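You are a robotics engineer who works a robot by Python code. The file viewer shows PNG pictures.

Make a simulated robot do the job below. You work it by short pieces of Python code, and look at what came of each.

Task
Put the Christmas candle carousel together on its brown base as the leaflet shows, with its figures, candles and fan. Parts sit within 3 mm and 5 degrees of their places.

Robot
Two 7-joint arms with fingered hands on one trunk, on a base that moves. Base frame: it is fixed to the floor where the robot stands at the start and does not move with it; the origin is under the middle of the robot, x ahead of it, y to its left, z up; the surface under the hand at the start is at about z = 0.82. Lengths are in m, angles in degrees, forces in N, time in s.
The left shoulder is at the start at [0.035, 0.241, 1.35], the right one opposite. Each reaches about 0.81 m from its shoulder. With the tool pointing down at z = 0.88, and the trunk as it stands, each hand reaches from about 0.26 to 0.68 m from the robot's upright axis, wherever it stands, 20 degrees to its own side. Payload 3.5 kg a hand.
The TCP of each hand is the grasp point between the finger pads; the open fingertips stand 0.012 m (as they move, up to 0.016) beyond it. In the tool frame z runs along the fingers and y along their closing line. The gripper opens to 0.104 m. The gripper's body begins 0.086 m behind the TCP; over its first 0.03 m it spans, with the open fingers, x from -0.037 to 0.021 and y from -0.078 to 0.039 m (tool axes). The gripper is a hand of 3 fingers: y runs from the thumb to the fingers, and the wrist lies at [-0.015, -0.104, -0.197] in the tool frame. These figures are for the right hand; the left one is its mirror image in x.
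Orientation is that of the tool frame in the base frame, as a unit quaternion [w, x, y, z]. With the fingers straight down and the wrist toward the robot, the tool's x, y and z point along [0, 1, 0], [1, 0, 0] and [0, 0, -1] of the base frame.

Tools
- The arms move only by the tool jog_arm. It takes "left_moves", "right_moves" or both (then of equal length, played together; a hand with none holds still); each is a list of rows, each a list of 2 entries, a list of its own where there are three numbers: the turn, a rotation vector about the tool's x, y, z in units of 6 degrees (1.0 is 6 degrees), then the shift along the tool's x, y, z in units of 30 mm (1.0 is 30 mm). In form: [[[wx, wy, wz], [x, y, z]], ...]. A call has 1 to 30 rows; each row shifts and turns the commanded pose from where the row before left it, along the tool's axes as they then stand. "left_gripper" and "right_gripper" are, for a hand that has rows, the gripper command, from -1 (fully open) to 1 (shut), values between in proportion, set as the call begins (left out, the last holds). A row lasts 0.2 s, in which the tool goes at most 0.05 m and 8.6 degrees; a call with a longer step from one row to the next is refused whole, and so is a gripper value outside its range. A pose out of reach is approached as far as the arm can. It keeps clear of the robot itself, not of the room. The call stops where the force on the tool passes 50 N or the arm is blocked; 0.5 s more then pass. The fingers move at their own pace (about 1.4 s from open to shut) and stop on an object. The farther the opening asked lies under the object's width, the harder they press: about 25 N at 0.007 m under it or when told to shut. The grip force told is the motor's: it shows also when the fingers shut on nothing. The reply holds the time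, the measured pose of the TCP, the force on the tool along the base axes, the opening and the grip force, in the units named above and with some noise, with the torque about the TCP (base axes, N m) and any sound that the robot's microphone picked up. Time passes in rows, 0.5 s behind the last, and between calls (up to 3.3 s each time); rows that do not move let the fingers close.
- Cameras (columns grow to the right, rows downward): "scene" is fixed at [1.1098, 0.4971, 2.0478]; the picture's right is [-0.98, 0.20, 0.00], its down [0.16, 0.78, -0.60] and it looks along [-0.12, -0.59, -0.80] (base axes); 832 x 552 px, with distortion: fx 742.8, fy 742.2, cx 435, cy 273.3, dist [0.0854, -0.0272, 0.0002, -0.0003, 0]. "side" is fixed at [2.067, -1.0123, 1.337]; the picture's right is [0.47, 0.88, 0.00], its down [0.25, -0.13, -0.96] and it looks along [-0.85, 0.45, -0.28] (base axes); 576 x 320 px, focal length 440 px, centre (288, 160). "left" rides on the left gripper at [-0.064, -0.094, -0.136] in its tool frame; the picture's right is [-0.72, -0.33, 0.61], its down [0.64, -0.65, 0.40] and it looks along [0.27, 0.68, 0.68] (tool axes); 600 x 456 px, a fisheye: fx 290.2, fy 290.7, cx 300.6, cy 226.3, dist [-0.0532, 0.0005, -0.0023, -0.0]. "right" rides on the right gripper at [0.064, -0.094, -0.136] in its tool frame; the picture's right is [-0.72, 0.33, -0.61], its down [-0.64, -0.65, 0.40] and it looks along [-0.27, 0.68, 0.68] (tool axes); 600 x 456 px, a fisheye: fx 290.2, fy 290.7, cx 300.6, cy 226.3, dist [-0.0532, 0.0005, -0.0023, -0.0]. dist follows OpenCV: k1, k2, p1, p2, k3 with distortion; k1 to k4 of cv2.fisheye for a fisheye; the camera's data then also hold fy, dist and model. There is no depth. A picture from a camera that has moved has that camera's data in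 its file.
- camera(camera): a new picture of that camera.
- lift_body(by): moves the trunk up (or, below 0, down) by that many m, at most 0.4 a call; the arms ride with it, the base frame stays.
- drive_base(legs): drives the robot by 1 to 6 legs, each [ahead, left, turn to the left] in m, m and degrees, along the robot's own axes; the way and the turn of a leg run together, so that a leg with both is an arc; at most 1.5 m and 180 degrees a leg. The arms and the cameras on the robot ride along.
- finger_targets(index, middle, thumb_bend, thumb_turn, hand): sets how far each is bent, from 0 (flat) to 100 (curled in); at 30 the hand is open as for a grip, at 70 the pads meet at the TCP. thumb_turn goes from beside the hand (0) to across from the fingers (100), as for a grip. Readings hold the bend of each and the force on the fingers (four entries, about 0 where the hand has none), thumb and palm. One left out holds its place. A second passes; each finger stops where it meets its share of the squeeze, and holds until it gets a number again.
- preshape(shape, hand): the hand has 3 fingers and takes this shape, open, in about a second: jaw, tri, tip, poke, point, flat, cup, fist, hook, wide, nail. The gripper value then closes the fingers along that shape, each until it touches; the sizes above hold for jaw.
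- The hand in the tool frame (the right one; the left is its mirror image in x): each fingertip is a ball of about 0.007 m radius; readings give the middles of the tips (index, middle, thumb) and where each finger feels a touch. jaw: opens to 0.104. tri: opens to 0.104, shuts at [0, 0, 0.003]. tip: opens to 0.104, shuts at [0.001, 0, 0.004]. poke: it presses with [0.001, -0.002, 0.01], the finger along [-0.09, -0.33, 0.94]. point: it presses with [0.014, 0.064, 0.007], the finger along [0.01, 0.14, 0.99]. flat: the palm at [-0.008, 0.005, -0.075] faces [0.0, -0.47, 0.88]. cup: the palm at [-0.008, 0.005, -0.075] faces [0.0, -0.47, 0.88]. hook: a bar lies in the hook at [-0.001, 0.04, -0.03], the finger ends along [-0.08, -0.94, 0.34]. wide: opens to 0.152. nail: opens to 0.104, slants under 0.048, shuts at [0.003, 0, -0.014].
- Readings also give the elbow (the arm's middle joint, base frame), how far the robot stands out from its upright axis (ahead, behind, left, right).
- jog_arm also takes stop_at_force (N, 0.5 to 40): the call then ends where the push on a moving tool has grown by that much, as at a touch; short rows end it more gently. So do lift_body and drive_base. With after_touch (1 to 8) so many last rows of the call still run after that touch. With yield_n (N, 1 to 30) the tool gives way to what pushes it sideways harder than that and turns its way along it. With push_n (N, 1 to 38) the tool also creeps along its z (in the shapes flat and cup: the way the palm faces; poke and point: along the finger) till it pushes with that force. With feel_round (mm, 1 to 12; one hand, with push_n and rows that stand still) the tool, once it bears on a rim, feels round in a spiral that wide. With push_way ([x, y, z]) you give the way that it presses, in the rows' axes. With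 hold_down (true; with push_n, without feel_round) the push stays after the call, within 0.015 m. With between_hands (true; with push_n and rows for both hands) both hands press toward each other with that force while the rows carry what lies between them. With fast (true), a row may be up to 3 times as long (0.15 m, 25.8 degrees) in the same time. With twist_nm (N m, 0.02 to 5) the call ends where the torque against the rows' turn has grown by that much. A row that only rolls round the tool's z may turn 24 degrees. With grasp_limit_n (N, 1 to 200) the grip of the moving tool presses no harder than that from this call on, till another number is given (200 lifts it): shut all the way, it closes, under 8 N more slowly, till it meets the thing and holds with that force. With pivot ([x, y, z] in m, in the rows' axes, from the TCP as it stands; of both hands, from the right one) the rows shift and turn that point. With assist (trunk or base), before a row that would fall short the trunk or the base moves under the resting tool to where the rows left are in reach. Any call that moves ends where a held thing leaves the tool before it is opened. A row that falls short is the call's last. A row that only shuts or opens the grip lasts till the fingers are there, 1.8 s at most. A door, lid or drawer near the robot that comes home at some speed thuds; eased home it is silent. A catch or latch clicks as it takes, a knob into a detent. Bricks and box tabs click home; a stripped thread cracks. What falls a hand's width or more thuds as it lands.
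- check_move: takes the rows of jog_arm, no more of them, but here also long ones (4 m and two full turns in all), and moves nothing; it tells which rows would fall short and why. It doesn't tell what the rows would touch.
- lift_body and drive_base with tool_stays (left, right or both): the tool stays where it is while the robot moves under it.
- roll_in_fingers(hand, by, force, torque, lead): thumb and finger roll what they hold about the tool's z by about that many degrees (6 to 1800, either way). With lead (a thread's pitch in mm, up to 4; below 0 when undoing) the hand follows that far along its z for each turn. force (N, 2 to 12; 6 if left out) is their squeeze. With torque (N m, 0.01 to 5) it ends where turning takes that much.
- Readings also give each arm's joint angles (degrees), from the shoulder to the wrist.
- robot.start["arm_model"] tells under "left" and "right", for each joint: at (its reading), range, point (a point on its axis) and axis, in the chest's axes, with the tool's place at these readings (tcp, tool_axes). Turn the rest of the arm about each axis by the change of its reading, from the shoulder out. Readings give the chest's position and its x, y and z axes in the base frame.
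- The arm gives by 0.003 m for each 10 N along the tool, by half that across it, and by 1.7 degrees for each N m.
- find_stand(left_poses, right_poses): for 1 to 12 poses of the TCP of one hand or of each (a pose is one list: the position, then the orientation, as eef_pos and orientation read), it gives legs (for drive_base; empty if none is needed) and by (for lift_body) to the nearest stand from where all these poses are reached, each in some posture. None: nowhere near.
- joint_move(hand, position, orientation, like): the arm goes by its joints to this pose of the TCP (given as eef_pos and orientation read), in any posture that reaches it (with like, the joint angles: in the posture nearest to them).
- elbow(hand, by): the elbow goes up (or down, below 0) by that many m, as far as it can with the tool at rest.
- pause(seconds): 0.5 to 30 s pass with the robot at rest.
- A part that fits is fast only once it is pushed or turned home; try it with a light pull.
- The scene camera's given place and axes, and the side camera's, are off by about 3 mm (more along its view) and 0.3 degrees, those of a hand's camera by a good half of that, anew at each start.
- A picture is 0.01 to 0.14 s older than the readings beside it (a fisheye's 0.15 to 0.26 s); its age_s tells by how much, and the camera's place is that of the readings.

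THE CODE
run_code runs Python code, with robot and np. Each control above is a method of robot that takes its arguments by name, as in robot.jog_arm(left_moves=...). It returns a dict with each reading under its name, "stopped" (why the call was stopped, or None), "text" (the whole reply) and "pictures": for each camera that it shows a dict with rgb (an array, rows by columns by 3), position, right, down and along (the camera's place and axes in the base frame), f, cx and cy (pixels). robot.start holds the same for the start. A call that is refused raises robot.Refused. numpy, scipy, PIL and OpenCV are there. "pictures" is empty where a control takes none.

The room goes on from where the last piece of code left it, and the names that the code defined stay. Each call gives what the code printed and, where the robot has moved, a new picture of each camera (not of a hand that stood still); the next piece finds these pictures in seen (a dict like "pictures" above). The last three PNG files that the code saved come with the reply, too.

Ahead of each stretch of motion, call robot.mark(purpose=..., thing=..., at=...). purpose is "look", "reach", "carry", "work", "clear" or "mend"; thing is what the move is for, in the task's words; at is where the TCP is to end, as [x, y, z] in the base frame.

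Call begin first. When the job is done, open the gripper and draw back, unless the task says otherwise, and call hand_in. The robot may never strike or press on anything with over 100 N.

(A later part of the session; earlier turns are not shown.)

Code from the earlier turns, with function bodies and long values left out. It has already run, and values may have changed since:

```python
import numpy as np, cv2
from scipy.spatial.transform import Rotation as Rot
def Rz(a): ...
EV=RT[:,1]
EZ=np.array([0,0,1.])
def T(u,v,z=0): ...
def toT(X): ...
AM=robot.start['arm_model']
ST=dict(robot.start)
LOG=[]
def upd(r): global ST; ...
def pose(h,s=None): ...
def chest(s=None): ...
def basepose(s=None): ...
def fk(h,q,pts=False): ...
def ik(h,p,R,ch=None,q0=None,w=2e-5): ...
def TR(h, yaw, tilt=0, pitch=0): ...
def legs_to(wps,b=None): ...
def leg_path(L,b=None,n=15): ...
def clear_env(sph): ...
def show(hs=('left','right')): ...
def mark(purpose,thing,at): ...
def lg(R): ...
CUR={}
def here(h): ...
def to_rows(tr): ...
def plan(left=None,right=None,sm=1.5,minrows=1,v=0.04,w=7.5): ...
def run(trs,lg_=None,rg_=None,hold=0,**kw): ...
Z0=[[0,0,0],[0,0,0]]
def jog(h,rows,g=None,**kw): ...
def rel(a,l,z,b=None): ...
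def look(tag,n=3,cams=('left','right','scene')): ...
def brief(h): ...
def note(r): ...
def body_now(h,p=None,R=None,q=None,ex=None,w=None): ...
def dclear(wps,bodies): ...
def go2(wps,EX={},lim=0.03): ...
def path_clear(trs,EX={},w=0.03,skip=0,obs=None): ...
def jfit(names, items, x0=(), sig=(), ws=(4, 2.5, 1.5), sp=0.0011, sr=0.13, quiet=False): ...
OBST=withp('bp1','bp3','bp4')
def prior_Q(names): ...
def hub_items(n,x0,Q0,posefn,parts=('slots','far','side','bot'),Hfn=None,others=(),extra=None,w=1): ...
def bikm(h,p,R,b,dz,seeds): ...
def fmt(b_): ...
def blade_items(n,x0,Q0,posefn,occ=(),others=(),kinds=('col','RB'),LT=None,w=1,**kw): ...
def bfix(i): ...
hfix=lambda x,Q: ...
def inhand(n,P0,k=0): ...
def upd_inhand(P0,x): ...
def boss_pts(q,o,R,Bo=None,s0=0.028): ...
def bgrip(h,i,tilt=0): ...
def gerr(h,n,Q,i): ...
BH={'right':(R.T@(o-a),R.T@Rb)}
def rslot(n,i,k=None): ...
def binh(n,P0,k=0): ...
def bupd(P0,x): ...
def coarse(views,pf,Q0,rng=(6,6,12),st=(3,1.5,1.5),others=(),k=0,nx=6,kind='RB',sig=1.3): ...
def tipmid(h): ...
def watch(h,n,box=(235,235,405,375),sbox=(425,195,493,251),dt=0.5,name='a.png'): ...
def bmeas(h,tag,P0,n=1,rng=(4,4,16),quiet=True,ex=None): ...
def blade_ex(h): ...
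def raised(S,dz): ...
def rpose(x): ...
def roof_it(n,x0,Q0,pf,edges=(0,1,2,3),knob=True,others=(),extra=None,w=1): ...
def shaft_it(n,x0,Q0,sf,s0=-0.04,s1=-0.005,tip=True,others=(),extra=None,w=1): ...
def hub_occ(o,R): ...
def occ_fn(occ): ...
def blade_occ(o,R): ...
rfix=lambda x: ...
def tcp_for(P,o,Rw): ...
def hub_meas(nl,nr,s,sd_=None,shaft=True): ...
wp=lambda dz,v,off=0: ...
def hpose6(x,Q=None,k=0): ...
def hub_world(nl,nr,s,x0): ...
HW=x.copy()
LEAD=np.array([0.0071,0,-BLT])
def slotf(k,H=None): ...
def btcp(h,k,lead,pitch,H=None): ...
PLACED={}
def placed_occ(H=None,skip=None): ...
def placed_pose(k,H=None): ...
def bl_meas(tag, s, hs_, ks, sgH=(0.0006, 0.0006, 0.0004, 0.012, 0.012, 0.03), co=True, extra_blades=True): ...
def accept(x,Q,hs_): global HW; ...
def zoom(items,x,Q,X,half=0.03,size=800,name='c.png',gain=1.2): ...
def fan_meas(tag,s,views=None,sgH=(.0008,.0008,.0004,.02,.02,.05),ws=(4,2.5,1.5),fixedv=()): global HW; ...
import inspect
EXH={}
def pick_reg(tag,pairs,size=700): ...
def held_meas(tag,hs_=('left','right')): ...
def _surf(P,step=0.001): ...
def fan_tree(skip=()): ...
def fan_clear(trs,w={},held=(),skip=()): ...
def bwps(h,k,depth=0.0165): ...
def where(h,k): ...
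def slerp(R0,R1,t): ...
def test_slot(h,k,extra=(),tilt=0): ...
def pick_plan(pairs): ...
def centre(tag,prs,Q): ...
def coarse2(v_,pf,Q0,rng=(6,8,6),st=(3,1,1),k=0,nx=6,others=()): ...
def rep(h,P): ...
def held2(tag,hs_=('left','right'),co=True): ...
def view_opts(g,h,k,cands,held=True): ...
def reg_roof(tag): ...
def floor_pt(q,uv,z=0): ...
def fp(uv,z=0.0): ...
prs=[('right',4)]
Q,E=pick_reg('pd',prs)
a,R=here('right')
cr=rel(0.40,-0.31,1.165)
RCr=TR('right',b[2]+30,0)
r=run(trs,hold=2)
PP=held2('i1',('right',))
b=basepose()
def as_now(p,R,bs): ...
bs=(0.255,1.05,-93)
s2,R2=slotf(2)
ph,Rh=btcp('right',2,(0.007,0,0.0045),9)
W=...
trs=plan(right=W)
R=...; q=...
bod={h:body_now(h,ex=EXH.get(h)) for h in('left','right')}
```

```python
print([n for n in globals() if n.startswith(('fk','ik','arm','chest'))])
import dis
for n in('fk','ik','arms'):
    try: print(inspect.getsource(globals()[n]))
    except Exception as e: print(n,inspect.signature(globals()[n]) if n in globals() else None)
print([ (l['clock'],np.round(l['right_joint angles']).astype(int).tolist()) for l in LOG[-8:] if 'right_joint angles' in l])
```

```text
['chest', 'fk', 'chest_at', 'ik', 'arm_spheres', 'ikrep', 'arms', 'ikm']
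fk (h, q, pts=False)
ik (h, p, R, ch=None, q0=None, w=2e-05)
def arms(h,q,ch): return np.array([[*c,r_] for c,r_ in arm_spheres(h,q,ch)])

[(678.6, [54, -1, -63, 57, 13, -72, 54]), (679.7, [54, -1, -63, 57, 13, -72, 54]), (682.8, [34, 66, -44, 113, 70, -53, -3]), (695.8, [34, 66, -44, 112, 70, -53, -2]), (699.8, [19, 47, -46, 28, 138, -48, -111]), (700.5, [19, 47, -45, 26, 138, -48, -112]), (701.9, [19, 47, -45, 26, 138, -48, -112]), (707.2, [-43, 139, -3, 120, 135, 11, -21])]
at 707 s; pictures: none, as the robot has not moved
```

```python
o=fk('right',np.array(ST['right_joint angles']),True); print([np.shape(a) for a in o]); print(o)
def fk6(q):
    o=fk('right',q); return o[0],o[1]
def jac(q):
    p0,R0=fk6(q); J=np.zeros((6,7))
    for j in range(7):
        d=np.zeros(7); d[j]=0.01; p,R=fk6(q+d); J[:,j]=np.r_[p-p0,0.2*lg(R@R0.T)]/0.01
    return J
def selfm(q,sgn,n=400,step=2.0):
    p0,R0=fk6(q); prev=None; out=[]; rg=np.array(AM['right']['range'])
    for i in range(n):
        J=jac(q); v=np.linalg.svd(J)[2][-1]
        if prev is None: v*=sgn*np.sign(v[1])
        elif v@prev<0: v=-v
        prev=v; q=q+step*v
        for _ in range(2):
            p,R=fk6(q); q=q-np.linalg.pinv(jac(q))@np.r_[p-p0,0.2*lg(R@R0.T)]
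        out.append(q.copy())
        if (q<rg[:,0]).any() or (q>rg[:,1]).any(): break
    return np.array(out)
SM=selfm(np.array(ST['right_joint angles'],float),-1)
for q in SM[::8]: print(q.round(),np.round(fk('right',q,True)[2][3],3))
print(SM[-1].round())
```

```text
[(3,), (3, 3), (7, 3)]
(array([ 0.4013, -0.3089, -0.2943]), array([[-0.5057,  0.8627,  0.0086],
       [ 0.8627,  0.5057,  0.0073],
       [ 0.002 ,  0.0111, -1.    ]]), array([[ 0.02  , -0.1735,  0.    ],
       [ 0.02  , -0.2405,  0.    ],
       [ 0.0664, -0.3002,  0.0496],
       [ 0.1951, -0.4407,  0.1451],
       [ 0.2497, -0.4316,  0.0696],
       [ 0.3171, -0.3762, -0.0983],
       [ 0.3461, -0.3591, -0.1418]]))
[-43. 138.  -3. 120. 136.  11. -23.] [ 0.194 -0.442  0.144]
[-43. 136.  -1. 120. 146.   9. -35.] [ 0.188 -0.451  0.139]
[-43. 134.  -0. 120. 157.   8. -46.] [ 0.184 -0.458  0.134]
[-43. 133.   1. 120. 165.   8. -55.]
at 707 s; pictures: none, as the robot has not moved
```

```python
def sim(W,verbose=3,cm=True):
    trs=plan(right=W,sm=2.0); q=np.array(ST['right_joint angles']); em=0
    for i,(p,R) in enumerate(trs['right']):
        q,e=ik('right',p,R,None,q); em=max(em,e)
        if verbose and (i%verbose==0 or i==len(trs['right'])-1): print('  ',i,q.round().astype(int),round(e,4))
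    print('max err',round(em,4),'rows',len(trs['right']))
    if cm: print(robot.check_move(right_moves=to_rows(trs['right'])[:30])['text'].split('\n')[0][:250])
    return trs
tail=[(*as_now(ph+0.04*EZ+0.014*R2[:,0],Rh,bs),),(*as_now(ph,Rh,bs),0.015),(*as_now(*btcp('right',2,(0.007,0,-0.016),2),bs),0.01)]
for a_,l_,z_,yw in((0.55,-0.31,1.15,30),(0.55,-0.31,1.15,50),(0.58,-0.25,1.14,45)):
    print((a_,l_,z_,yw)); sim([(rel(a_,l_,z_),TR('right',b[2]+yw,0))]+tail)
```

```text
(0.55, -0.31, 1.15, 30)
   0 [-43 139  -3 120 135  11 -21] 0.0
   3 [-56 137  14 101 134  -1 -20] 0.0
   6 [-66 146  24  90  74  -7  53] 0.0002
   9 [-66 147  36 108  40 -35 108] 0.0439
   12 [-66 147  43 116  45 -44 124] 0.114
   15 [-66 147  40 116  42 -41 128] 0.1498
   18 [-66 147  39 116  43 -41 125] 0.1714
max err 0.1714 rows 19
right hand would fall short: row 6, 8, 9, 10, 11, 12, 13, 14, 15, 16, 17 (row 6: joint 1, 2 at its end (1 is at the shoulder); short by 0.015 m and 3.0 degrees; another posture of the arm reaches the last pose; with assist the robot looks for a place
(0.55, -0.31, 1.15, 50)
   0 [-43 139  -3 120 135  11 -21] 0.0
   3 [-62 128  27  97 134 -14 -36] 0.0
   6 [-66 144  25  84 164 -14 -56] 0.0155
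   9 [-66 147  24  97 164   8 -35] 0.0318
   12 [-66 147  24 107 164  23 -19] 0.0919
   15 [-66 147  25 113 164  28  -4] 0.154
   18 [-66 147  24 113 164  27  -3] 0.1789
   21 [-66 147  23 113 164  26  -6] 0.1998
max err 0.1998 rows 22
right hand would fall short: row 5, 8, 11, 12, 13, 14, 15, 16, 17, 18, 19, 20 (row 5: joint 1, 5 at its end (1 is at the shoulder); short by 0.027 m and 1.0 degrees; another posture of the arm reaches the last pose; with assist the robot looks for a 
(0.58, -0.25, 1.14, 45)
   0 [-43 139  -3 120 135  11 -21] 0.0
   3 [-58 136  19 102 132  -4 -24] 0.0
   6 [-66 147  26  86 164  -9 -53] 0.0338
   9 [-66 147  32  98  43 -15  86] 0.0408
   12 [-66 147  38 109  39 -34 109] 0.071
   15 [-66 147  43 116  45 -44 124] 0.116
   18 [-66 147  40 116  42 -41 128] 0.1496
   21 [-66 147  39 116  43 -41 125] 0.1714
max err 0.1714 rows 22
right hand would fall short: row 5, 6, 8, 9, 10, 11, 12, 13, 14, 15, 17, 18, 19, 20 (row 5: joint 1, 5 at its end (1 is at the shoulder); short by 0.024 m and 2.0 degrees; another posture of the arm reaches the last pose; with assist the robot looks
at 707 s; pictures: scene, side
```

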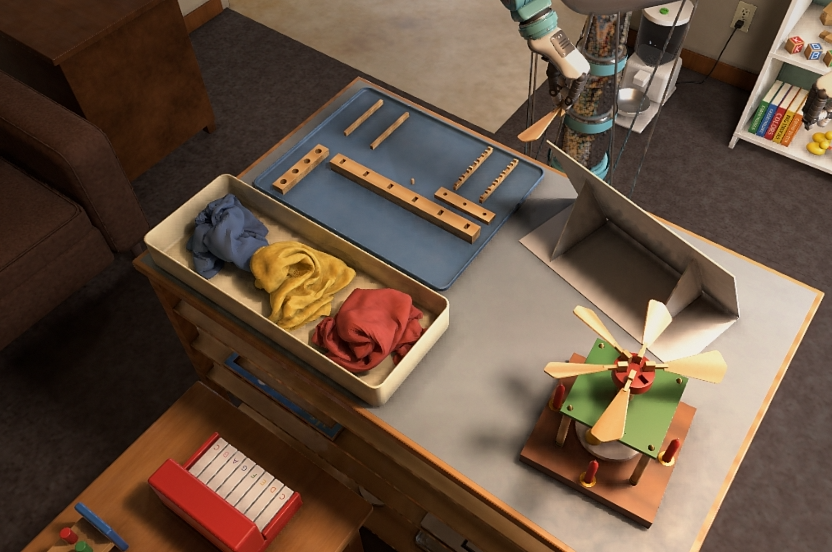

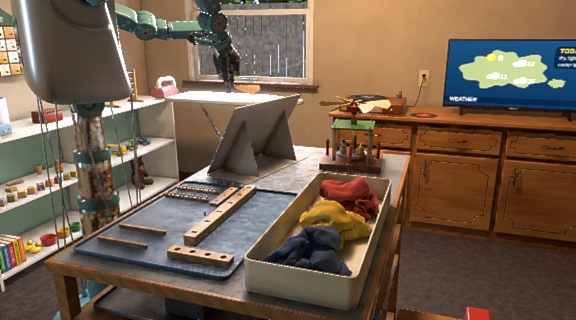

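```python
ch=chest(); print(ch[0],ch[1].round(3))
def fkw(h,q,ch): p,R=fk(h,q)[:2]; return ch[0]+ch[1]@p,ch[1]@R
q0=np.array(ST['right_joint angles'],float); print(toT(fkw('right',q0,ch)[0]),toT(pose('right')[0]))
def relof(p,b_=None): b_=basepose() if b_ is None else b_; return Rz(-b_[2])@(toT(p)-np.r_[b_[:2],0])
def jsim(a_,l_,z_,yw,seedq=(34,66,-44,113,70,-53,-3),pr=True):
    p,R=rel(a_,l_,z_),TR('right',b[2]+yw,0); q1,e=ik('right',p,R,None,np.array(seedq,float)); print((a_,l_,z_,yw),q1.round(),round(e,4))
    for t in np.linspace(0,1,7):
        p_,R_=fkw('right',q0+t*(q1-q0),ch); Rb=R_@BH['right'][1]; tip=p_+R_@(BH['right'][0]+BH['right'][1]@np.array([0.116,0,-0.01]))
        if pr: print('   ',relof(p_).round(3),'tilt %.0f'%np.degrees(np.arccos(-R_[2,2])),'blade el %.0f'%np.degrees(np.arcsin(Rb[2,0])),'tip',relof(tip).round(2))
    return q1
for c in((0.40,-0.31,1.165,30),(0.45,-0.2,1.2,20),(0.48,-0.15,1.2,0),(0.47,-0.2,1.2,-15)): jsim(*c)
```

```text
[ 0.4078 -0.9225  1.4637] [[-0.101 -0.995 -0.001]
 [ 0.995 -0.101  0.011]
 [-0.011 -0.     1.   ]]
[0.5474 0.1745 1.1651] [0.5466 0.174  1.1641]
(0.4, -0.31, 1.165, 30) [ 29.  75. -42. 120.  65. -50.  12.] 0.0
code334:9: RuntimeWarning: invalid value encountered in arccos
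  if pr: print('   ',relof(p_).round(3),'tilt %.0f'%np.degrees(np.arccos(-R_[2,2])),'blade el %.0f'%np.degrees(np.arcsin(Rb[2,0])),'tip',relof(tip).round(2))
    [ 0.4   -0.313  1.165] tilt nan blade el -5 tip [ 0.46 -0.41  1.15]
    [ 0.385 -0.353  1.187] tilt 2 blade el -6 tip [ 0.44 -0.45  1.17]
    [ 0.366 -0.376  1.192] tilt 3 blade el -8 tip [ 0.41 -0.47  1.17]
    [ 0.353 -0.381  1.184] tilt 5 blade el -9 tip [ 0.4  -0.48  1.16]
    [ 0.354 -0.369  1.171] tilt 6 blade el -10 tip [ 0.4  -0.47  1.14]
    [ 0.37  -0.344  1.162] tilt 4 blade el -8 tip [ 0.42 -0.44  1.14]
    [ 0.4   -0.31   1.165] tilt nan blade el -4 tip [ 0.46 -0.41  1.15]
(0.45, -0.2, 1.2, 20) [ 44.  48. -45. 120.  46. -78.  34.] 0.0
    [ 0.4   -0.313  1.165] tilt nan blade el -5 tip [ 0.46 -0.41  1.15]
    [ 0.373 -0.355  1.184] tilt 5 blade el -9 tip [ 0.42 -0.45  1.16]
    [ 0.348 -0.368  1.178] tilt 10 blade el -14 tip [ 0.39 -0.47  1.14]
    [ 0.341 -0.352  1.16 ] tilt 13 blade el -17 tip [ 0.38 -0.45  1.12]
    [ 0.359 -0.314  1.146] tilt 13 blade el -16 tip [ 0.4  -0.41  1.11]
    [ 0.4   -0.262  1.156] tilt 9 blade el -12 tip [ 0.44 -0.36  1.12]
    [ 0.45 -0.2   1.2 ] tilt nan blade el -4 tip [ 0.49 -0.3   1.18]
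(0.48, -0.15, 1.2, 0) [ 48.  31. -50. 113.  28. -94.  53.] 0.0
    [ 0.4   -0.313  1.165] tilt nan blade el -5 tip [ 0.46 -0.41  1.15]
    [ 0.367 -0.364  1.177] tilt 7 blade el -11 tip [ 0.41 -0.46  1.15]
    [ 0.337 -0.377  1.156] tilt 14 blade el -16 tip [ 0.37 -0.48  1.12]
    [ 0.334 -0.354  1.122] tilt 18 blade el -19 tip [ 0.35 -0.46  1.08]
    [ 0.366 -0.302  1.104] tilt 18 blade el -17 tip [ 0.38 -0.41  1.06]
    [ 0.423 -0.231  1.126] tilt 12 blade el -11 tip [ 0.43 -0.34  1.1 ]
    [ 0.48 -0.15  1.2 ] tilt nan blade el -4 tip [ 0.48 -0.26  1.18]
(0.47, -0.2, 1.2, -15) [  45.   35.  -47.  117.   24. -102.   64.] 0.0
    [ 0.4   -0.313  1.165] tilt nan blade el -5 tip [ 0.46 -0.41  1.15]
    [ 0.36  -0.359  1.175] tilt 9 blade el -12 tip [ 0.4  -0.46  1.14]
    [ 0.326 -0.376  1.156] tilt 16 blade el -16 tip [ 0.35 -0.48  1.12]
    [ 0.32  -0.362  1.124] tilt 20 blade el -17 tip [ 0.33 -0.47  1.08]
    [ 0.351 -0.324  1.107] tilt 19 blade el -13 tip [ 0.35 -0.43  1.07]
    [ 0.41  -0.268  1.128] tilt 13 blade el -7 tip [ 0.4  -0.38  1.11]
    [ 0.47 -0.2   1.2 ] tilt nan blade el -4 tip [ 0.44 -0.31  1.18]
at 707 s; pictures: none, as the robot has not moved
```

```python
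q1=jsim(0.41,-0.30,1.175,30,seedq=(38,62,-46,115,68,-55,0))
p1,R1_=rel(0.41,-0.30,1.175),TR('right',b[2]+30,0)
CUR['right']=(p1,R1_); trs=plan(right=tail,sm=2.0); CUR.clear(); q=q1.copy(); em=0
for p,R in trs['right']: q,e=ik('right',p,R,None,q); em=max(em,e)
print('then to the slot',q.round(),round(em,4))
S_=np.vstack([body_now('right',*fkw('right',q0+t*(q1-q0),ch),q0+t*(q1-q0),EXH['right']) for t in np.linspace(0,1,9)]); print(clear_env([(x[:3],x[3]) for x in S_]))
assert em<0.001
quat=Rot.from_matrix(R1_).as_quat()[[3,0,1,2]]
mark('mend','blade',p1)
r=upd(robot.joint_move(hand='right',position=[float(x) for x in p1],orientation=[float(x) for x in quat],like=[float(x) for x in q1])); CUR.clear(); note(r); show(); brief('right')
```

```text
(0.41, -0.3, 1.175, 30) [ 34.  73. -44. 120.  65. -53.  13.] 0.0
    [ 0.4   -0.313  1.165] tilt nan blade el -5 tip [ 0.46 -0.41  1.15]
    [ 0.385 -0.355  1.189] tilt 2 blade el -6 tip [ 0.44 -0.45  1.17]
    [ 0.366 -0.378  1.194] tilt 4 blade el -8 tip [ 0.41 -0.48  1.17]
    [ 0.355 -0.38   1.186] tilt 6 blade el -10 tip [ 0.4  -0.48  1.16]
    [ 0.358 -0.366  1.174] tilt 6 blade el -10 tip [ 0.4  -0.46  1.15]
    [ 0.377 -0.337  1.167] tilt 5 blade el -9 tip [ 0.43 -0.43  1.14]
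    [ 0.41  -0.3    1.175] tilt nan blade el -4 tip [ 0.47 -0.4   1.16]
then to the slot [ 46.   3. -63.  76.   2. -92.  76.] 0.0
{'leaf': np.float64(0.05254061456308021), 'table': np.float64(0.3074661228278528), 'bin': np.float64(0.26804926889639813)}
Traceback (most recent call last):
  File "code335", line 10, in <module>
    r=upd(robot.joint_move(hand='right',position=[float(x) for x in p1],orientation=[float(x) for x in quat],like=[float(x) for x in q1])); CUR.clear(); note(r); show(); brief('right')
          ~~~~~~~~~~~~~~~~^^^^^^^^^^^^^^^^^^^^^^^^^^^^^^^^^^^^^^^^^^^^^^^^^^^^^^^^^^^^^^^^^^^^^^^^^^^^^^^^^^^^^^^^^^^^^^^^^^^^^^^^^^^^^^^
Refused: it found no way there; nothing moved
at 707 s; pictures: scene, side
```

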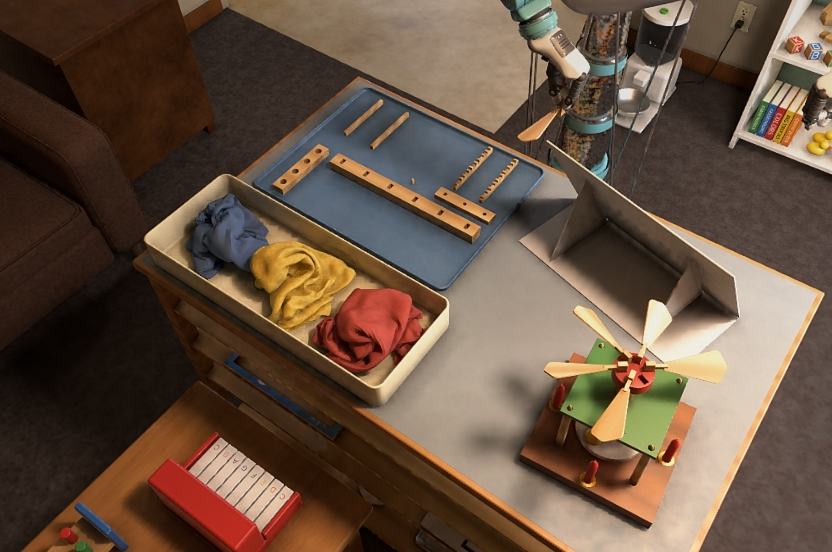

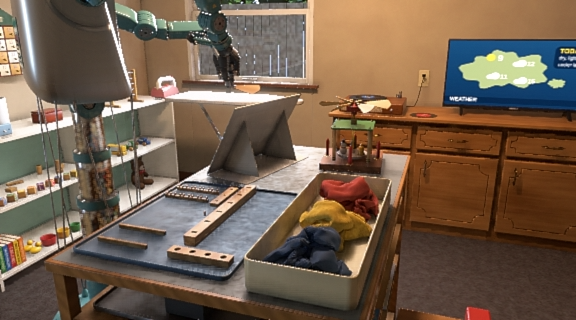

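```python
def jtry(c,seedq=(38,62,-46,115,68,-55,0)):
    q1=jsim(*c,seedq=seedq); p1,R1_=rel(*c[:3]),TR('right',b[2]+c[3],0)
    S_=np.vstack([body_now('right',*fkw('right',q0+t*(q1-q0),ch),q0+t*(q1-q0),EXH['right']) for t in np.linspace(0,1,9)]); cl_=clear_env([(x[:3],x[3]) for x in S_]); print(cl_); assert min(cl_.values())>0.04
    quat=Rot.from_matrix(R1_).as_quat()[[3,0,1,2]]; mark('mend','blade',p1)
    try:
        r=upd(robot.joint_move(hand='right',position=[float(x) for x in p1],orientation=[float(x) for x in quat],like=[float(x) for x in q1])); CUR.clear(); note(r); show(); brief('right'); return True
    except robot.Refused as e: print('refused',e); return False
done=jtry((0.39,-0.38,1.19,30))
```

```text
(0.39, -0.38, 1.19, 30) [ 34.  89. -48. 116.  85. -41.  -4.] 0.0
    [ 0.4   -0.313  1.165] tilt nan blade el -5 tip [ 0.46 -0.41  1.15]
    [ 0.396 -0.364  1.196] tilt 1 blade el -3 tip [ 0.45 -0.46  1.18]
    [ 0.383 -0.399  1.211] tilt 1 blade el -3 tip [ 0.43 -0.5   1.19]
    [ 0.371 -0.416  1.212] tilt 1 blade el -4 tip [ 0.42 -0.52  1.19]
    [ 0.366 -0.416  1.204] tilt 2 blade el -5 tip [ 0.41 -0.52  1.18]
    [ 0.373 -0.403  1.194] tilt 2 blade el -6 tip [ 0.42 -0.5   1.17]
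    [ 0.39 -0.38  1.19] tilt nan blade el -4 tip [ 0.45 -0.48  1.17]
{'leaf': np.float64(0.05254061456308021), 'table': np.float64(0.31147515086932853), 'bin': np.float64(0.2669347026205895)}
t 710.2 stop None base [  0.676  -0.317 142.7  ] chest z 1.4615
left [ 0.1636 -0.0548  1.142 ] y [0.582 0.813 0.004] z [ 0.006  0.001 -1.   ] w 0.0096 g 0.1 F [-0.1  0.2  0.4] q [ 65   9 -42  36  76 -81 -75]
right [0.5965 0.2229 1.1902] y [-0.992  0.125 -0.001] z [ 0.002  0.004 -1.   ] w 0.002 g 5.1 F [ 0.9 -0.3  0.4] q [ 25  89 -38 116  85 -41  -4]
right w 0.002 g 5.1 ff [5.2, 0.1, 0.0, 0.0, 5.3, 0.0] tips [[0.0016, 0.0069, 0.0037], [-0.0081, -0.0029, -0.0567], [-0.0013, -0.0108, 0.003]] touch [[0.0014, 0.0018, 0.0038], None, [-0.0003, -0.0049, 0.0024]] F [ 0.9 -0.3  0.4]
at 710 s; pictures: scene, right, side
```

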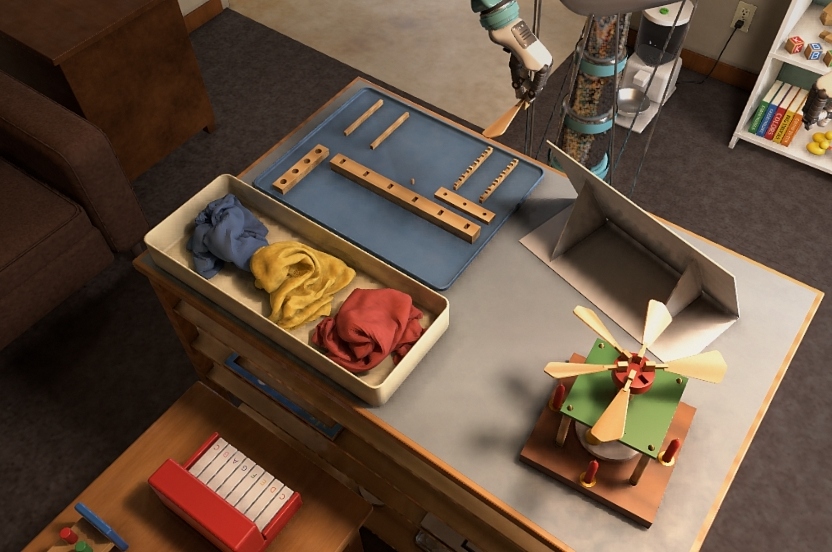

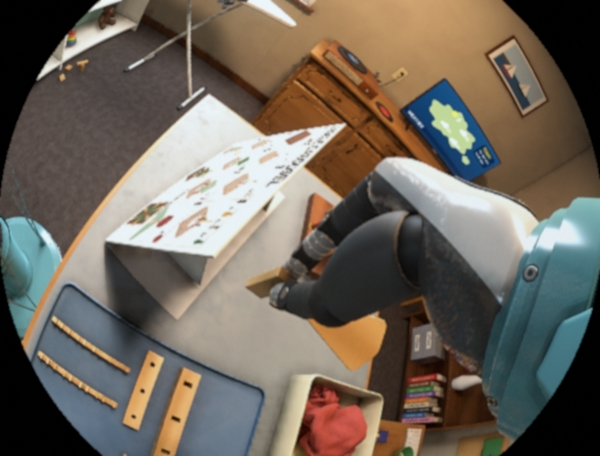

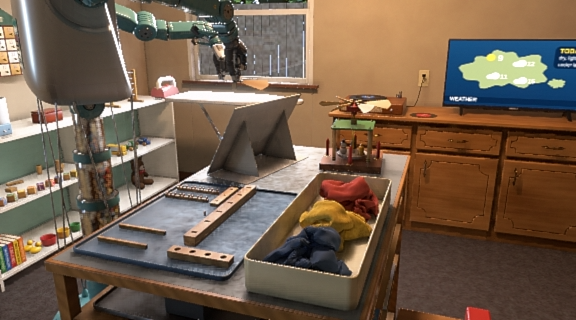

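```python
qs=look('i2',2); PP=held2('i2',('right',)); BH.update(PP); EXH['right']=blade_ex('right')
ph,Rh=btcp('right',2,(0.007,0,0.0045),9)
for bs in((0.255,1.05,-93),(0.23,1.08,-92),(0.28,1.03,-95)):
    tail=[(*as_now(ph+0.04*EZ+0.014*R2[:,0],Rh,bs),),(*as_now(ph,Rh,bs),0.015),(*as_now(*btcp('right',2,(0.007,0,-0.016),2),bs),0.01)]
    print(bs); sim(tail,verbose=5)
bs=(0.25,1.055,-93); bod={h:body_now(h,ex=EXH.get(h)) for h in('left','right')}
w=[(-0.17,-0.39,85),(-0.42,0.60,-3),bs]; print(dclear(w,bod),legs_to(w)); print(leg_path(legs_to(w),None,7).round(2).tolist())
```

```text
coarse2 38.4 (np.float64(0.0), np.float64(2.0), np.float64(4.0))
jfit ['28/38', '44/44', '52/58', '40/48']
  li2 [-0.4  0.7 -0.2] [ 0.03 -0.02 -0.11] sd [1.1 0.9 0.9]
  ri2 [ 0.4 -0.7  0.2] [-0.02 -0.01  0.  ] sd [1.1 0.9 0.9]
  x [-0.0005 -0.0009 -0.0007  0.0232  0.038   0.0663] sd [0.0001 0.0002 0.0003 0.0052 0.0023 0.002 ]
right rpy [-1.2  6.4  4.6] pinch pt [-0.7 -2.3  3. ] front foot [-0.1 -2.8 31.1]
tile li2 (np.int64(238), np.int64(-22)) 6.486
tile ri2 (np.int64(213), np.int64(207)) 2.286
(0.255, 1.05, -93)
   0 [ 25  89 -38 116  85 -41  -4] 0.0
   5 [ 36  51 -44 122  35 -79  48] 0.0
   10 [  47    9  -58   90    7 -100   76] 0.0
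   15 [ 48   1 -63  72   3 -95  77] 0.0
   16 [ 48   0 -63  71   3 -95  77] 0.0
max err 0.0 rows 17
every row is in reach
(0.23, 1.08, -92)
   0 [ 25  89 -38 116  85 -41  -4] 0.0
   5 [ 37  52 -44 120  37 -77  45] 0.0
   10 [ 50   9 -57  87   9 -97  72] 0.0
   15 [ 51  -4 -61  62   4 -90  77] 0.0
   17 [ 52  -7 -62  56   3 -89  77] 0.0
max err 0.0 rows 18
every row is in reach
(0.28, 1.03, -95)
   0 [ 25  89 -38 116  85 -41  -4] 0.0
   5 [ 35  52 -44 123  35 -78  48] 0.0
   10 [  45   12  -58   95    7 -101   75] 0.0
   15 [ 45   4 -63  80   3 -97  76] 0.0
   16 [ 46   4 -64  78   3 -97  76] 0.0
max err 0.0 rows 17
every row is in reach
{'base': 0.033, 'lcar': 0.046, 'rleaf': 0.07} [[0.287, 0.8384, -57.7], [0.5094, 1.0073, -88.0], [0.1224, 0.8912, -90.0]]
[[0.68, -0.32, 142.7], [0.55, -0.39, 133.08], [0.41, -0.44, 123.47], [0.26, -0.46, 113.85], [0.11, -0.46, 104.23], [-0.03, -0.44, 94.62], [-0.17, -0.39, 85.0], [-0.17, -0.39, 85.0], [-0.32, -0.27, 70.33], [-0.43, -0.12, 55.67], [-0.5, 0.05, 41.0], [-0.52, 0.24, 26.33], [-0.49, 0.43, 11.67], [-0.42, 0.6, -3.0], [-0.42, 0.6, -3.0], [-0.37, 0.74, -18.0], [-0.29, 0.87, -33.0], [-0.18, 0.97, -48.0], [-0.05, 1.03, -63.0], [0.1, 1.06, -78.0], [0.25, 1.05, -93.0]]
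at 710 s; pictures: scene, side, a.png
```

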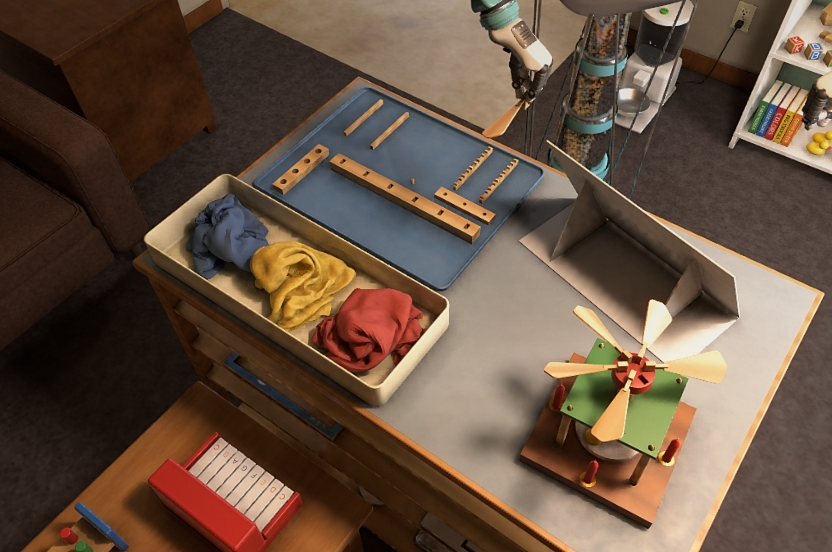

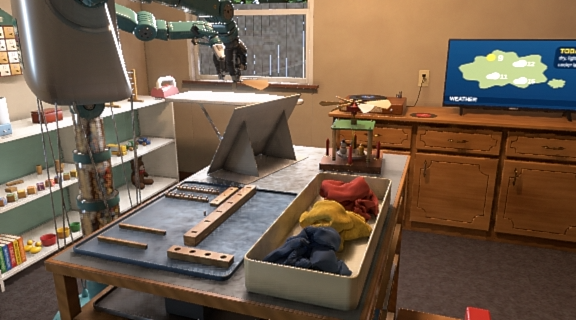

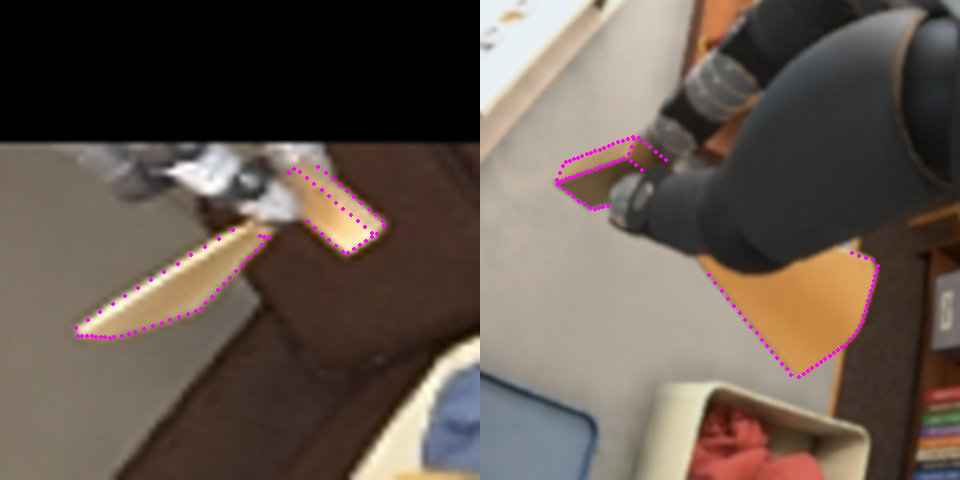

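```python
mark('carry','blade',btcp('right',2,(0.007,0,-0.0145),2)[0])
r=go2([(-0.17,-0.39,85),(-0.45,0.63,-3),(0.24,1.065,-93)],EXH); show(); brief('right'); b=basepose()
print([fmt(bikm('right',*btcp('right',2,ld_,pt),b,0.112,[[46,3,-63,76,2,-92,76]])) for ld_,pt in(((0.006,0,0.004),9),((0.007,0,-0.016),1))])
qs=look('j0',3); s=qs[2]; PP=held2('j0',('right',))
```

```text
{'base': 0.059, 'lcar': 0.046, 'rleaf': 0.07}
{'cut short': 'leg 1, 2, 3'}
base [  0.209   1.093 -91.4  ]
t 725.2 stop None base [  0.209   1.093 -91.4  ] chest z 1.4617
left [0.3027 0.5232 1.1413] y [-1.    -0.013  0.003] z [-0.003  0.003 -1.   ] w 0.0096 g 0.1 F [-0.4 -0.3  0.9] q [ 65   9 -42  36  76 -81 -75]
right [-0.1773  0.7094  1.1902] y [ 0.485 -0.875 -0.001] z [-0.004 -0.001 -1.   ] w 0.0021 g 5.2 F [-0.1  0.2 -0.9] q [ 25  89 -38 116  85 -41  -4]
right w 0.0021 g 5.2 ff [4.8, 0.0, 0.0, 0.0, 4.9, 0.0] tips [[0.0016, 0.0069, 0.0037], [-0.0081, -0.0029, -0.0567], [-0.0004, -0.0114, 0.003]] touch [[0.0007, 0.003, 0.0044], None, [-0.0006, -0.0055, 0.0032]] F [-0.1  0.2 -0.9]
['19/2', '12/2']
coarse2 36.2 (np.float64(0.0), np.float64(2.0), np.float64(-2.0))
jfit ['33/42', '30/44', '49/58', '45/50']
  lj0 [0.2 0.2 0.7] [-0.03 -0.04 -0.  ] sd [1.  1.  0.9]
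  rj0 [-0.2 -0.2 -0.7] [ 0.02 -0.05  0.03] sd [1.  1.  0.9]
  x [-0.0002  0.0003 -0.     -0.0208  0.032  -0.0415] sd [0.0001 0.0002 0.0003 0.0051 0.0023 0.0019]
right rpy [-2.6  8.1  2.2] pinch pt [-0.9 -1.9  2.9] front foot [ 0.6 -3.2 31. ]
tile lj0 (np.int64(238), np.int64(-21)) 6.486
tile rj0 (np.int64(212), np.int64(209)) 2.286
at 725 s; pictures: scene, right, left, side, a.png
```

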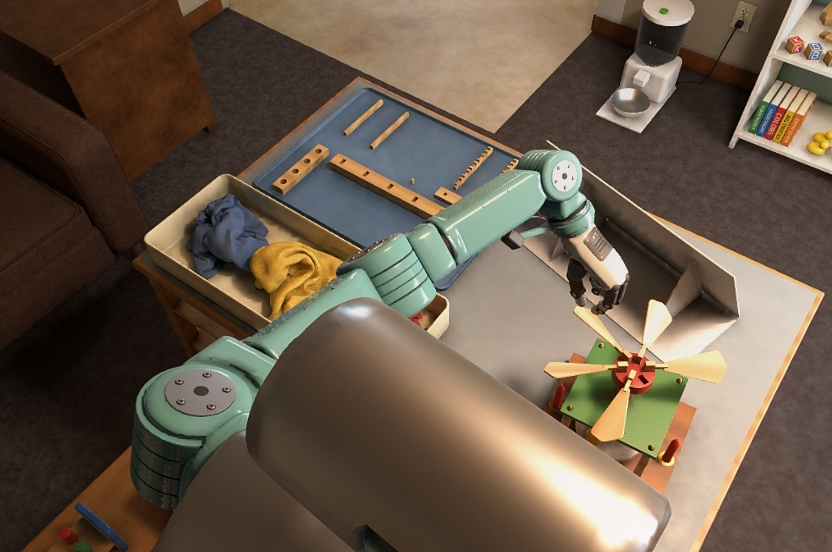

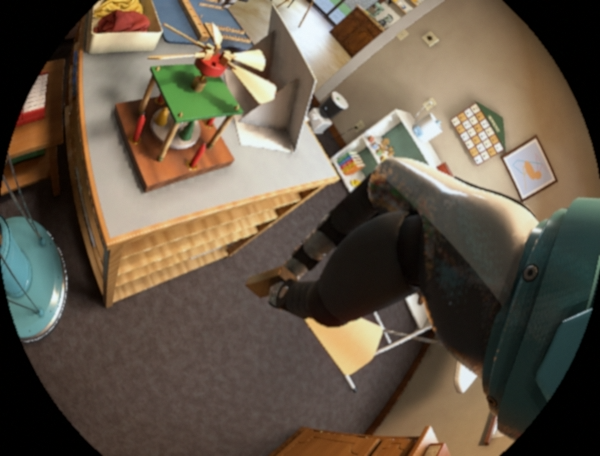

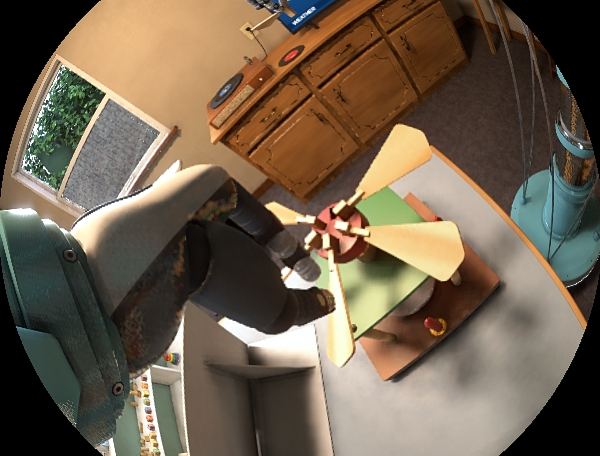

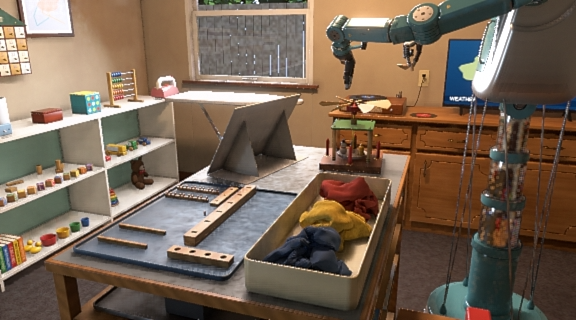

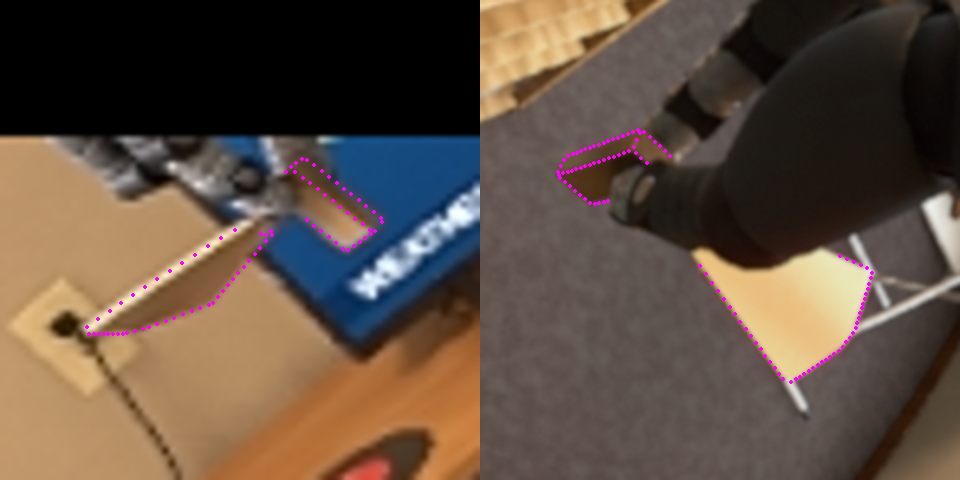

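```python
BH.update(PP); EXH['right']=blade_ex('right'); OBST.pop('fan',None)
x,Q,hi,bi=fan_meas('j0',s,fixedv=[s]); zoom(hi+bi,x,Q,hpose6(x)[0]+0.005*EZ,0.07)
test_slot('right',2)
ph,Rh=btcp('right',2,(0.0075,0,0.0045),9); s2,R2=slotf(2)
W=[(ph+0.04*EZ+0.02*R2[:,0],Rh,0.036),(ph+0.012*EZ+0.005*R2[:,0],Rh,0.015),(ph,Rh,0.006)]
trs=plan(right=W,sm=2.0); path_clear(trs,EXH,w=0.004); fan_clear(trs,held=('right',))
t2=plan(right=W+[(*btcp('right',2,(0.007,0,-0.017),2),0.01)],sm=2.0); print(robot.check_move(right_moves=to_rows(t2['right']))['text'].split('\n')[0]); path_clear({'right':t2['right'][-2:]},EXH,w=0.004)
```

```text
hub [0.205 0.532 1.058] [ 1.2  1.6 36.4]
 slot 5 xyz mm [ 0.8 -0.3  1.7] rpy [ 2.7  2.7 -1.2]
 slot 4 xyz mm [1.1 0.2 2.7] rpy [ 0.7  2.7 -0.4]
 slot 1 xyz mm [1.1 0.3 1.9] rpy [0.7 3.5 0.2]
 slot 0 xyz mm [0.4 0.5 1.4] rpy [-0.7  1.4 -0.4]
 slot 3 xyz mm [ 1.  -0.4  1.9] rpy [0.7 2.5 0.3]
tile lj0 (np.int64(264), np.int64(159)) 5.882
tile rj0 (np.int64(179), np.int64(20)) 11.111
right 2 [('idx -0.5', 'thumb 2.6'), ('idx -1.6', 'thumb 1.2')]
right ik 0.0000 margin 19 j2 [ 52  -4 -60  63   3 -88  77] roof:356 roof:347 roof:323 roof:290 roof:258 roof:228 roof:200 bp3:174 hub:148 hub:114 hub:83 hub:57 hub:40 hub:27 hub:17 hub:10 hub:6 hub:4
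hands 0.036
right fan 352/351 343/342 320/316 288/281 258/247 229/215 199/183 169/153 141/126 117/102 94/78 73/54 52/33 37/18 26/10 19/7 15/6 13/5
every row is in reach
right ik 0.0000 margin 14 j2 [ 58  -9 -73  48  12 -84  80] hub:-9 hub:-9
hands 0.033
at 725 s; pictures: scene, side, c.png
```

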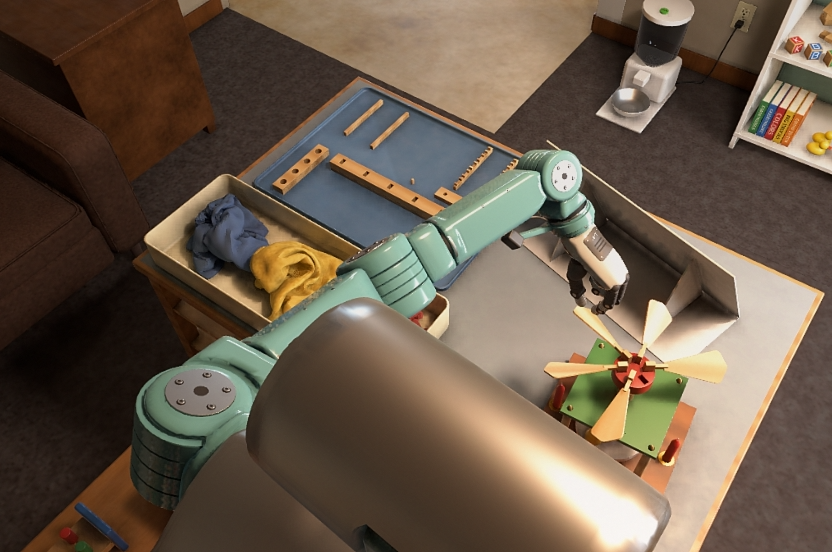

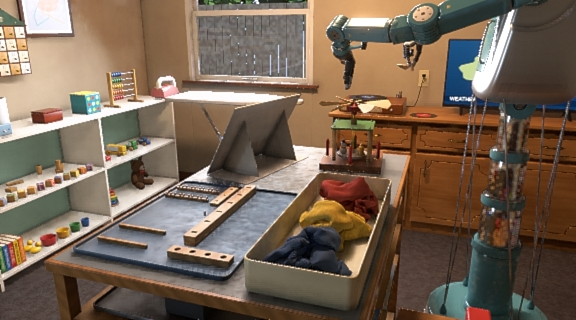

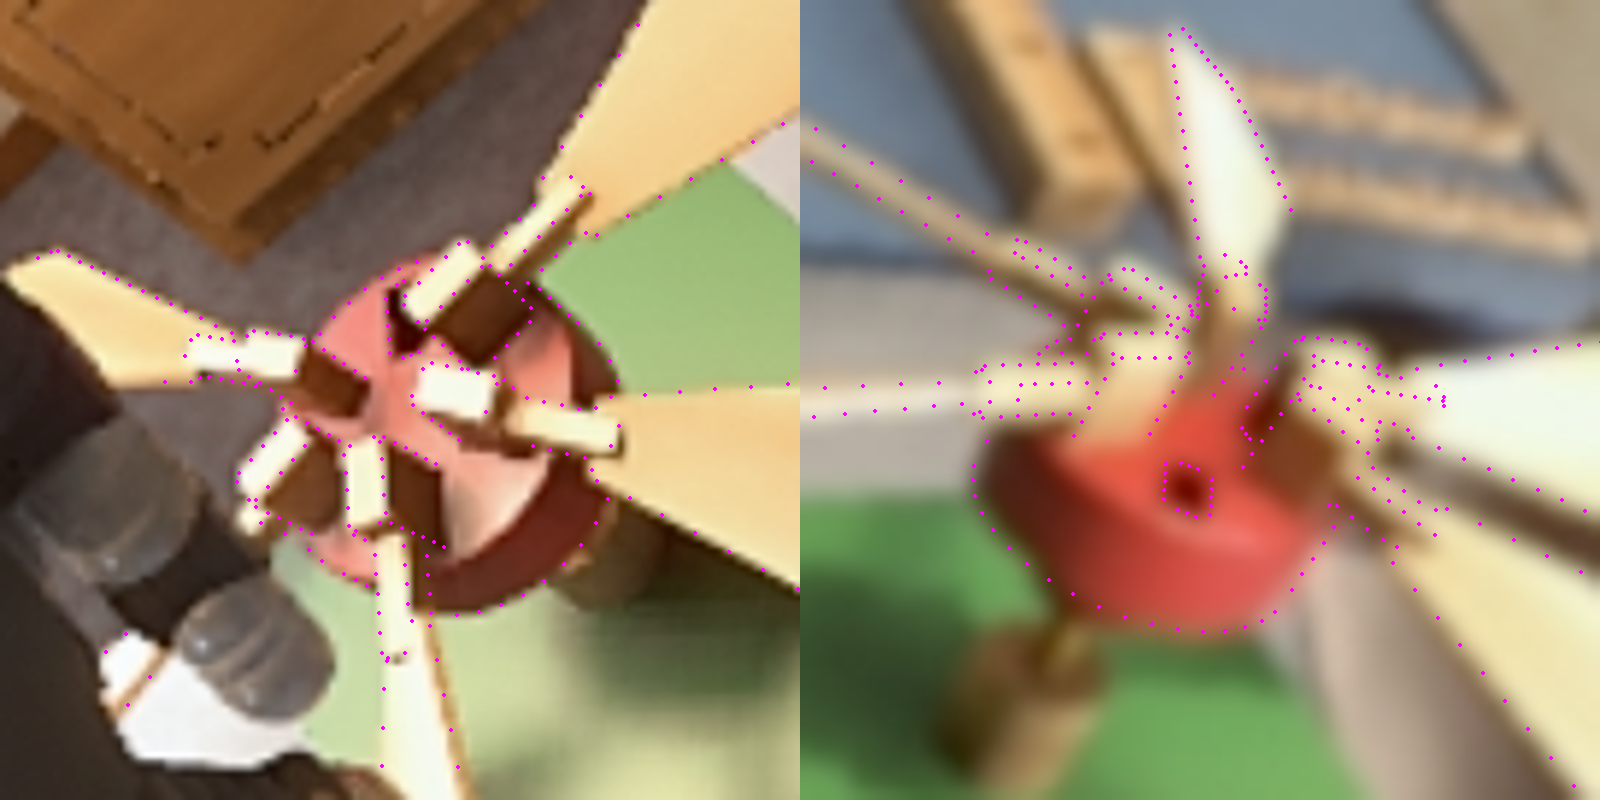

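```python
r=run(trs,hold=2); show(); brief('right')
qs=look('j1',3); s=qs[2]
def bl_meas2(tag,h,k,sgH=(.0006,.0006,.0004,.01,.01,.02)):
    # as bl_meas, with the seated blades (fixed in the hub) as further marks
    nl,nr='l'+tag,'r'+tag; Q0=prior_Q([nl,nr]); ot=[Q0[nl],Q0[nr]]; x=np.r_[HW,np.zeros(6)]; pf=binh(h[0]+tag,BH[h],6); sg=np.r_[sgH,[.0005]*3,.03,.03,.06]; Q=Q0
    for ws in((4,2.5),(1.8,1.3)):
        ho=hub_occ(*hpose6(x)); bo=blade_occ(*pf(x,Q)); po={j:blade_occ(*placed_pose(j,x[:6])) for j in PLACED}; allb=bo+sum(po.values(),[]); items=[];hi=[];bi=[]
        for v_ in(nl,nr):
            items+=roof_it(v_,x,Q,rfix,extra=occ_fn(ho+allb),others=ot,w=0.6,knob=False)
            hi+=[(it[0],'col' if it[1] in('-R','col') else 'RG')+it[2:] for it in hub_items(v_,x,Q,hpose6,('slots','far','side','bot','near'),others=ot,extra=occ_fn(allb))]
            bi+=blade_items(v_,x,Q,pf,ho+sum(po.values(),[]),ot,kinds=('col','col'),step=0.002)
            for j in PLACED: hi+=blade_items(v_,x,Q,(lambda x,Q,j=j:placed_pose(j,x[:6])),ho+bo+sum([po[i] for i in po if i!=j],[]),ot,kinds=('col',None),step=0.003,w=0.35)
        x,Q=jfit([nl,nr],hi+bi+items,x,sg,ws=ws,quiet=ws[0]>3)
    o,Rb=pf(x,Q); so,Rk=slotf(k,x[:6]); print('hub',x[:3].round(4),np.degrees(x[3:6]).round(1),'lead edge mm',(Rk.T@(o+Rb@LEAD-so)*1000).round(2),'rpy',np.degrees(lg(Rk.T@Rb)).round(1),'in-hand',(x[6:9]*1000).round(1),np.degrees(x[9:]).round(1))
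    return x,Q,hi,bi
xa,Qa,hi,bi,ri,ld=bl_meas('j1',s,['right'],[2],co=False)
zoom(hi+bi,xa,Qa,slotf(2,xa[:6])[0]+0.008*EZ,0.04,name='b.png')
x,Q,hi,bi=bl_meas2('j1','right',2)
zoom(hi+bi,x,Q,slotf(2,x[:6])[0]+0.008*EZ,0.04)
```

```text
right miss mm [ 0.9 -0.7 -0.1] deg [-0.1 -0.1  0.2]
t 729.1 stop None base [  0.209   1.093 -91.4  ] chest z 1.4615
left [0.3022 0.5234 1.1414] y [-1.    -0.011  0.003] z [-0.003  0.003 -1.   ] w 0.0096 g 0.1 F [0.6 0.7 1.3] q [ 65   9 -42  36  76 -81 -75]
right [0.1805 0.54   1.0944] y [-0.435 -0.9    0.036] z [-0.03  -0.026 -0.999] w 0.0014 g 5.3 F [ 0.4 -0.1  0.7] q [ 56  -2 -68  62  10 -87  82]
right w 0.0014 g 5.3 ff [5.2, 0.0, 0.1, 0.0, 5.2, 0.0] tips [[0.0009, 0.0074, 0.0036], [-0.0081, -0.0029, -0.0567], [-0.0004, -0.0096, 0.0027]] touch [[0.0011, 0.003, 0.0048], None, [-0.0003, -0.0045, 0.003]] F [ 0.2 -0.  -0.3]
jfit ['5/7', '4/4', '8/8', '8/11', '10/12', '6/7', '9/9', '3/3', '11/15', '9/11', '45/58', '31/31', '49/55', '45/46', '19/19', '12/12', '14/15', '16/16', '14/14', '10/11']
  lj1 [-2.2 -0.2 -1.9] [0.02 0.05 0.06] sd [0.4 0.3 0.5]
  rj1 [-0.  -1.2 -2.4] [ 0.02 -0.05  0.  ] sd [0.3 0.2 0.3]
  x [ 0.205   0.5318  1.0582  0.0051  0.0226  0.6819  0.0003 -0.     -0.0006 -0.0046  0.0374 -0.0021] sd [0.0002 0.0002 0.0003 0.0073 0.0063 0.0096 0.0001 0.0002 0.0003 0.0051 0.0021 0.0019]
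hub [0.205  0.5318 1.0582] [ 0.3  1.3 39.1]
right lead edge mm [4.9  0.45 3.4 ] rpy [-0.7 10.6 -2.7] in-hand change [ 0.3 -0.  -0.6] [-0.3  2.1 -0.1]
tile lj1 (np.int64(290), np.int64(170)) 10.526
tile rj1 (np.int64(200), np.int64(229)) 6.78
jfit ['4/7', '6/6', '8/8', '9/12', '9/11', '30/45', '14/21', '29/42', '21/27', '21/32', '5/8', '9/9', '3/3', '12/15', '11/12', '28/34', '34/48', '27/34', '20/31', '18/27', '44/58', '31/31', '50/56', '45/46', '18/18', '13/13', '13/14', '15/15', '14/14', '10/10']
  lj1 [-2.1 -0.2 -1.8] [0.01 0.05 0.07] sd [0.4 0.3 0.5]
  rj1 [-0.1 -1.1 -2.4] [ 0.01 -0.02 -0.  ] sd [0.3 0.2 0.3]
  x [ 0.2052  0.5317  1.0583  0.017   0.0324  0.6375  0.0003  0.0001 -0.0004 -0.0051  0.0364 -0.0028] sd [0.0002 0.0002 0.0003 0.0045 0.0043 0.0034 0.0001 0.0002 0.0003 0.0051 0.0021 0.0019]
hub [0.2052 0.5317 1.0583] [ 1.   1.9 36.5] lead edge mm [5.18 1.57 2.77] rpy [-0.5 11.4 -0.2] in-hand [ 0.3  0.1 -0.4] [-0.3  2.1 -0.2]
tile lj1 (np.int64(290), np.int64(170)) 10.526
tile rj1 (np.int64(199), np.int64(229)) 6.78
at 729 s; pictures: scene, right, side, b.png, c.png
```

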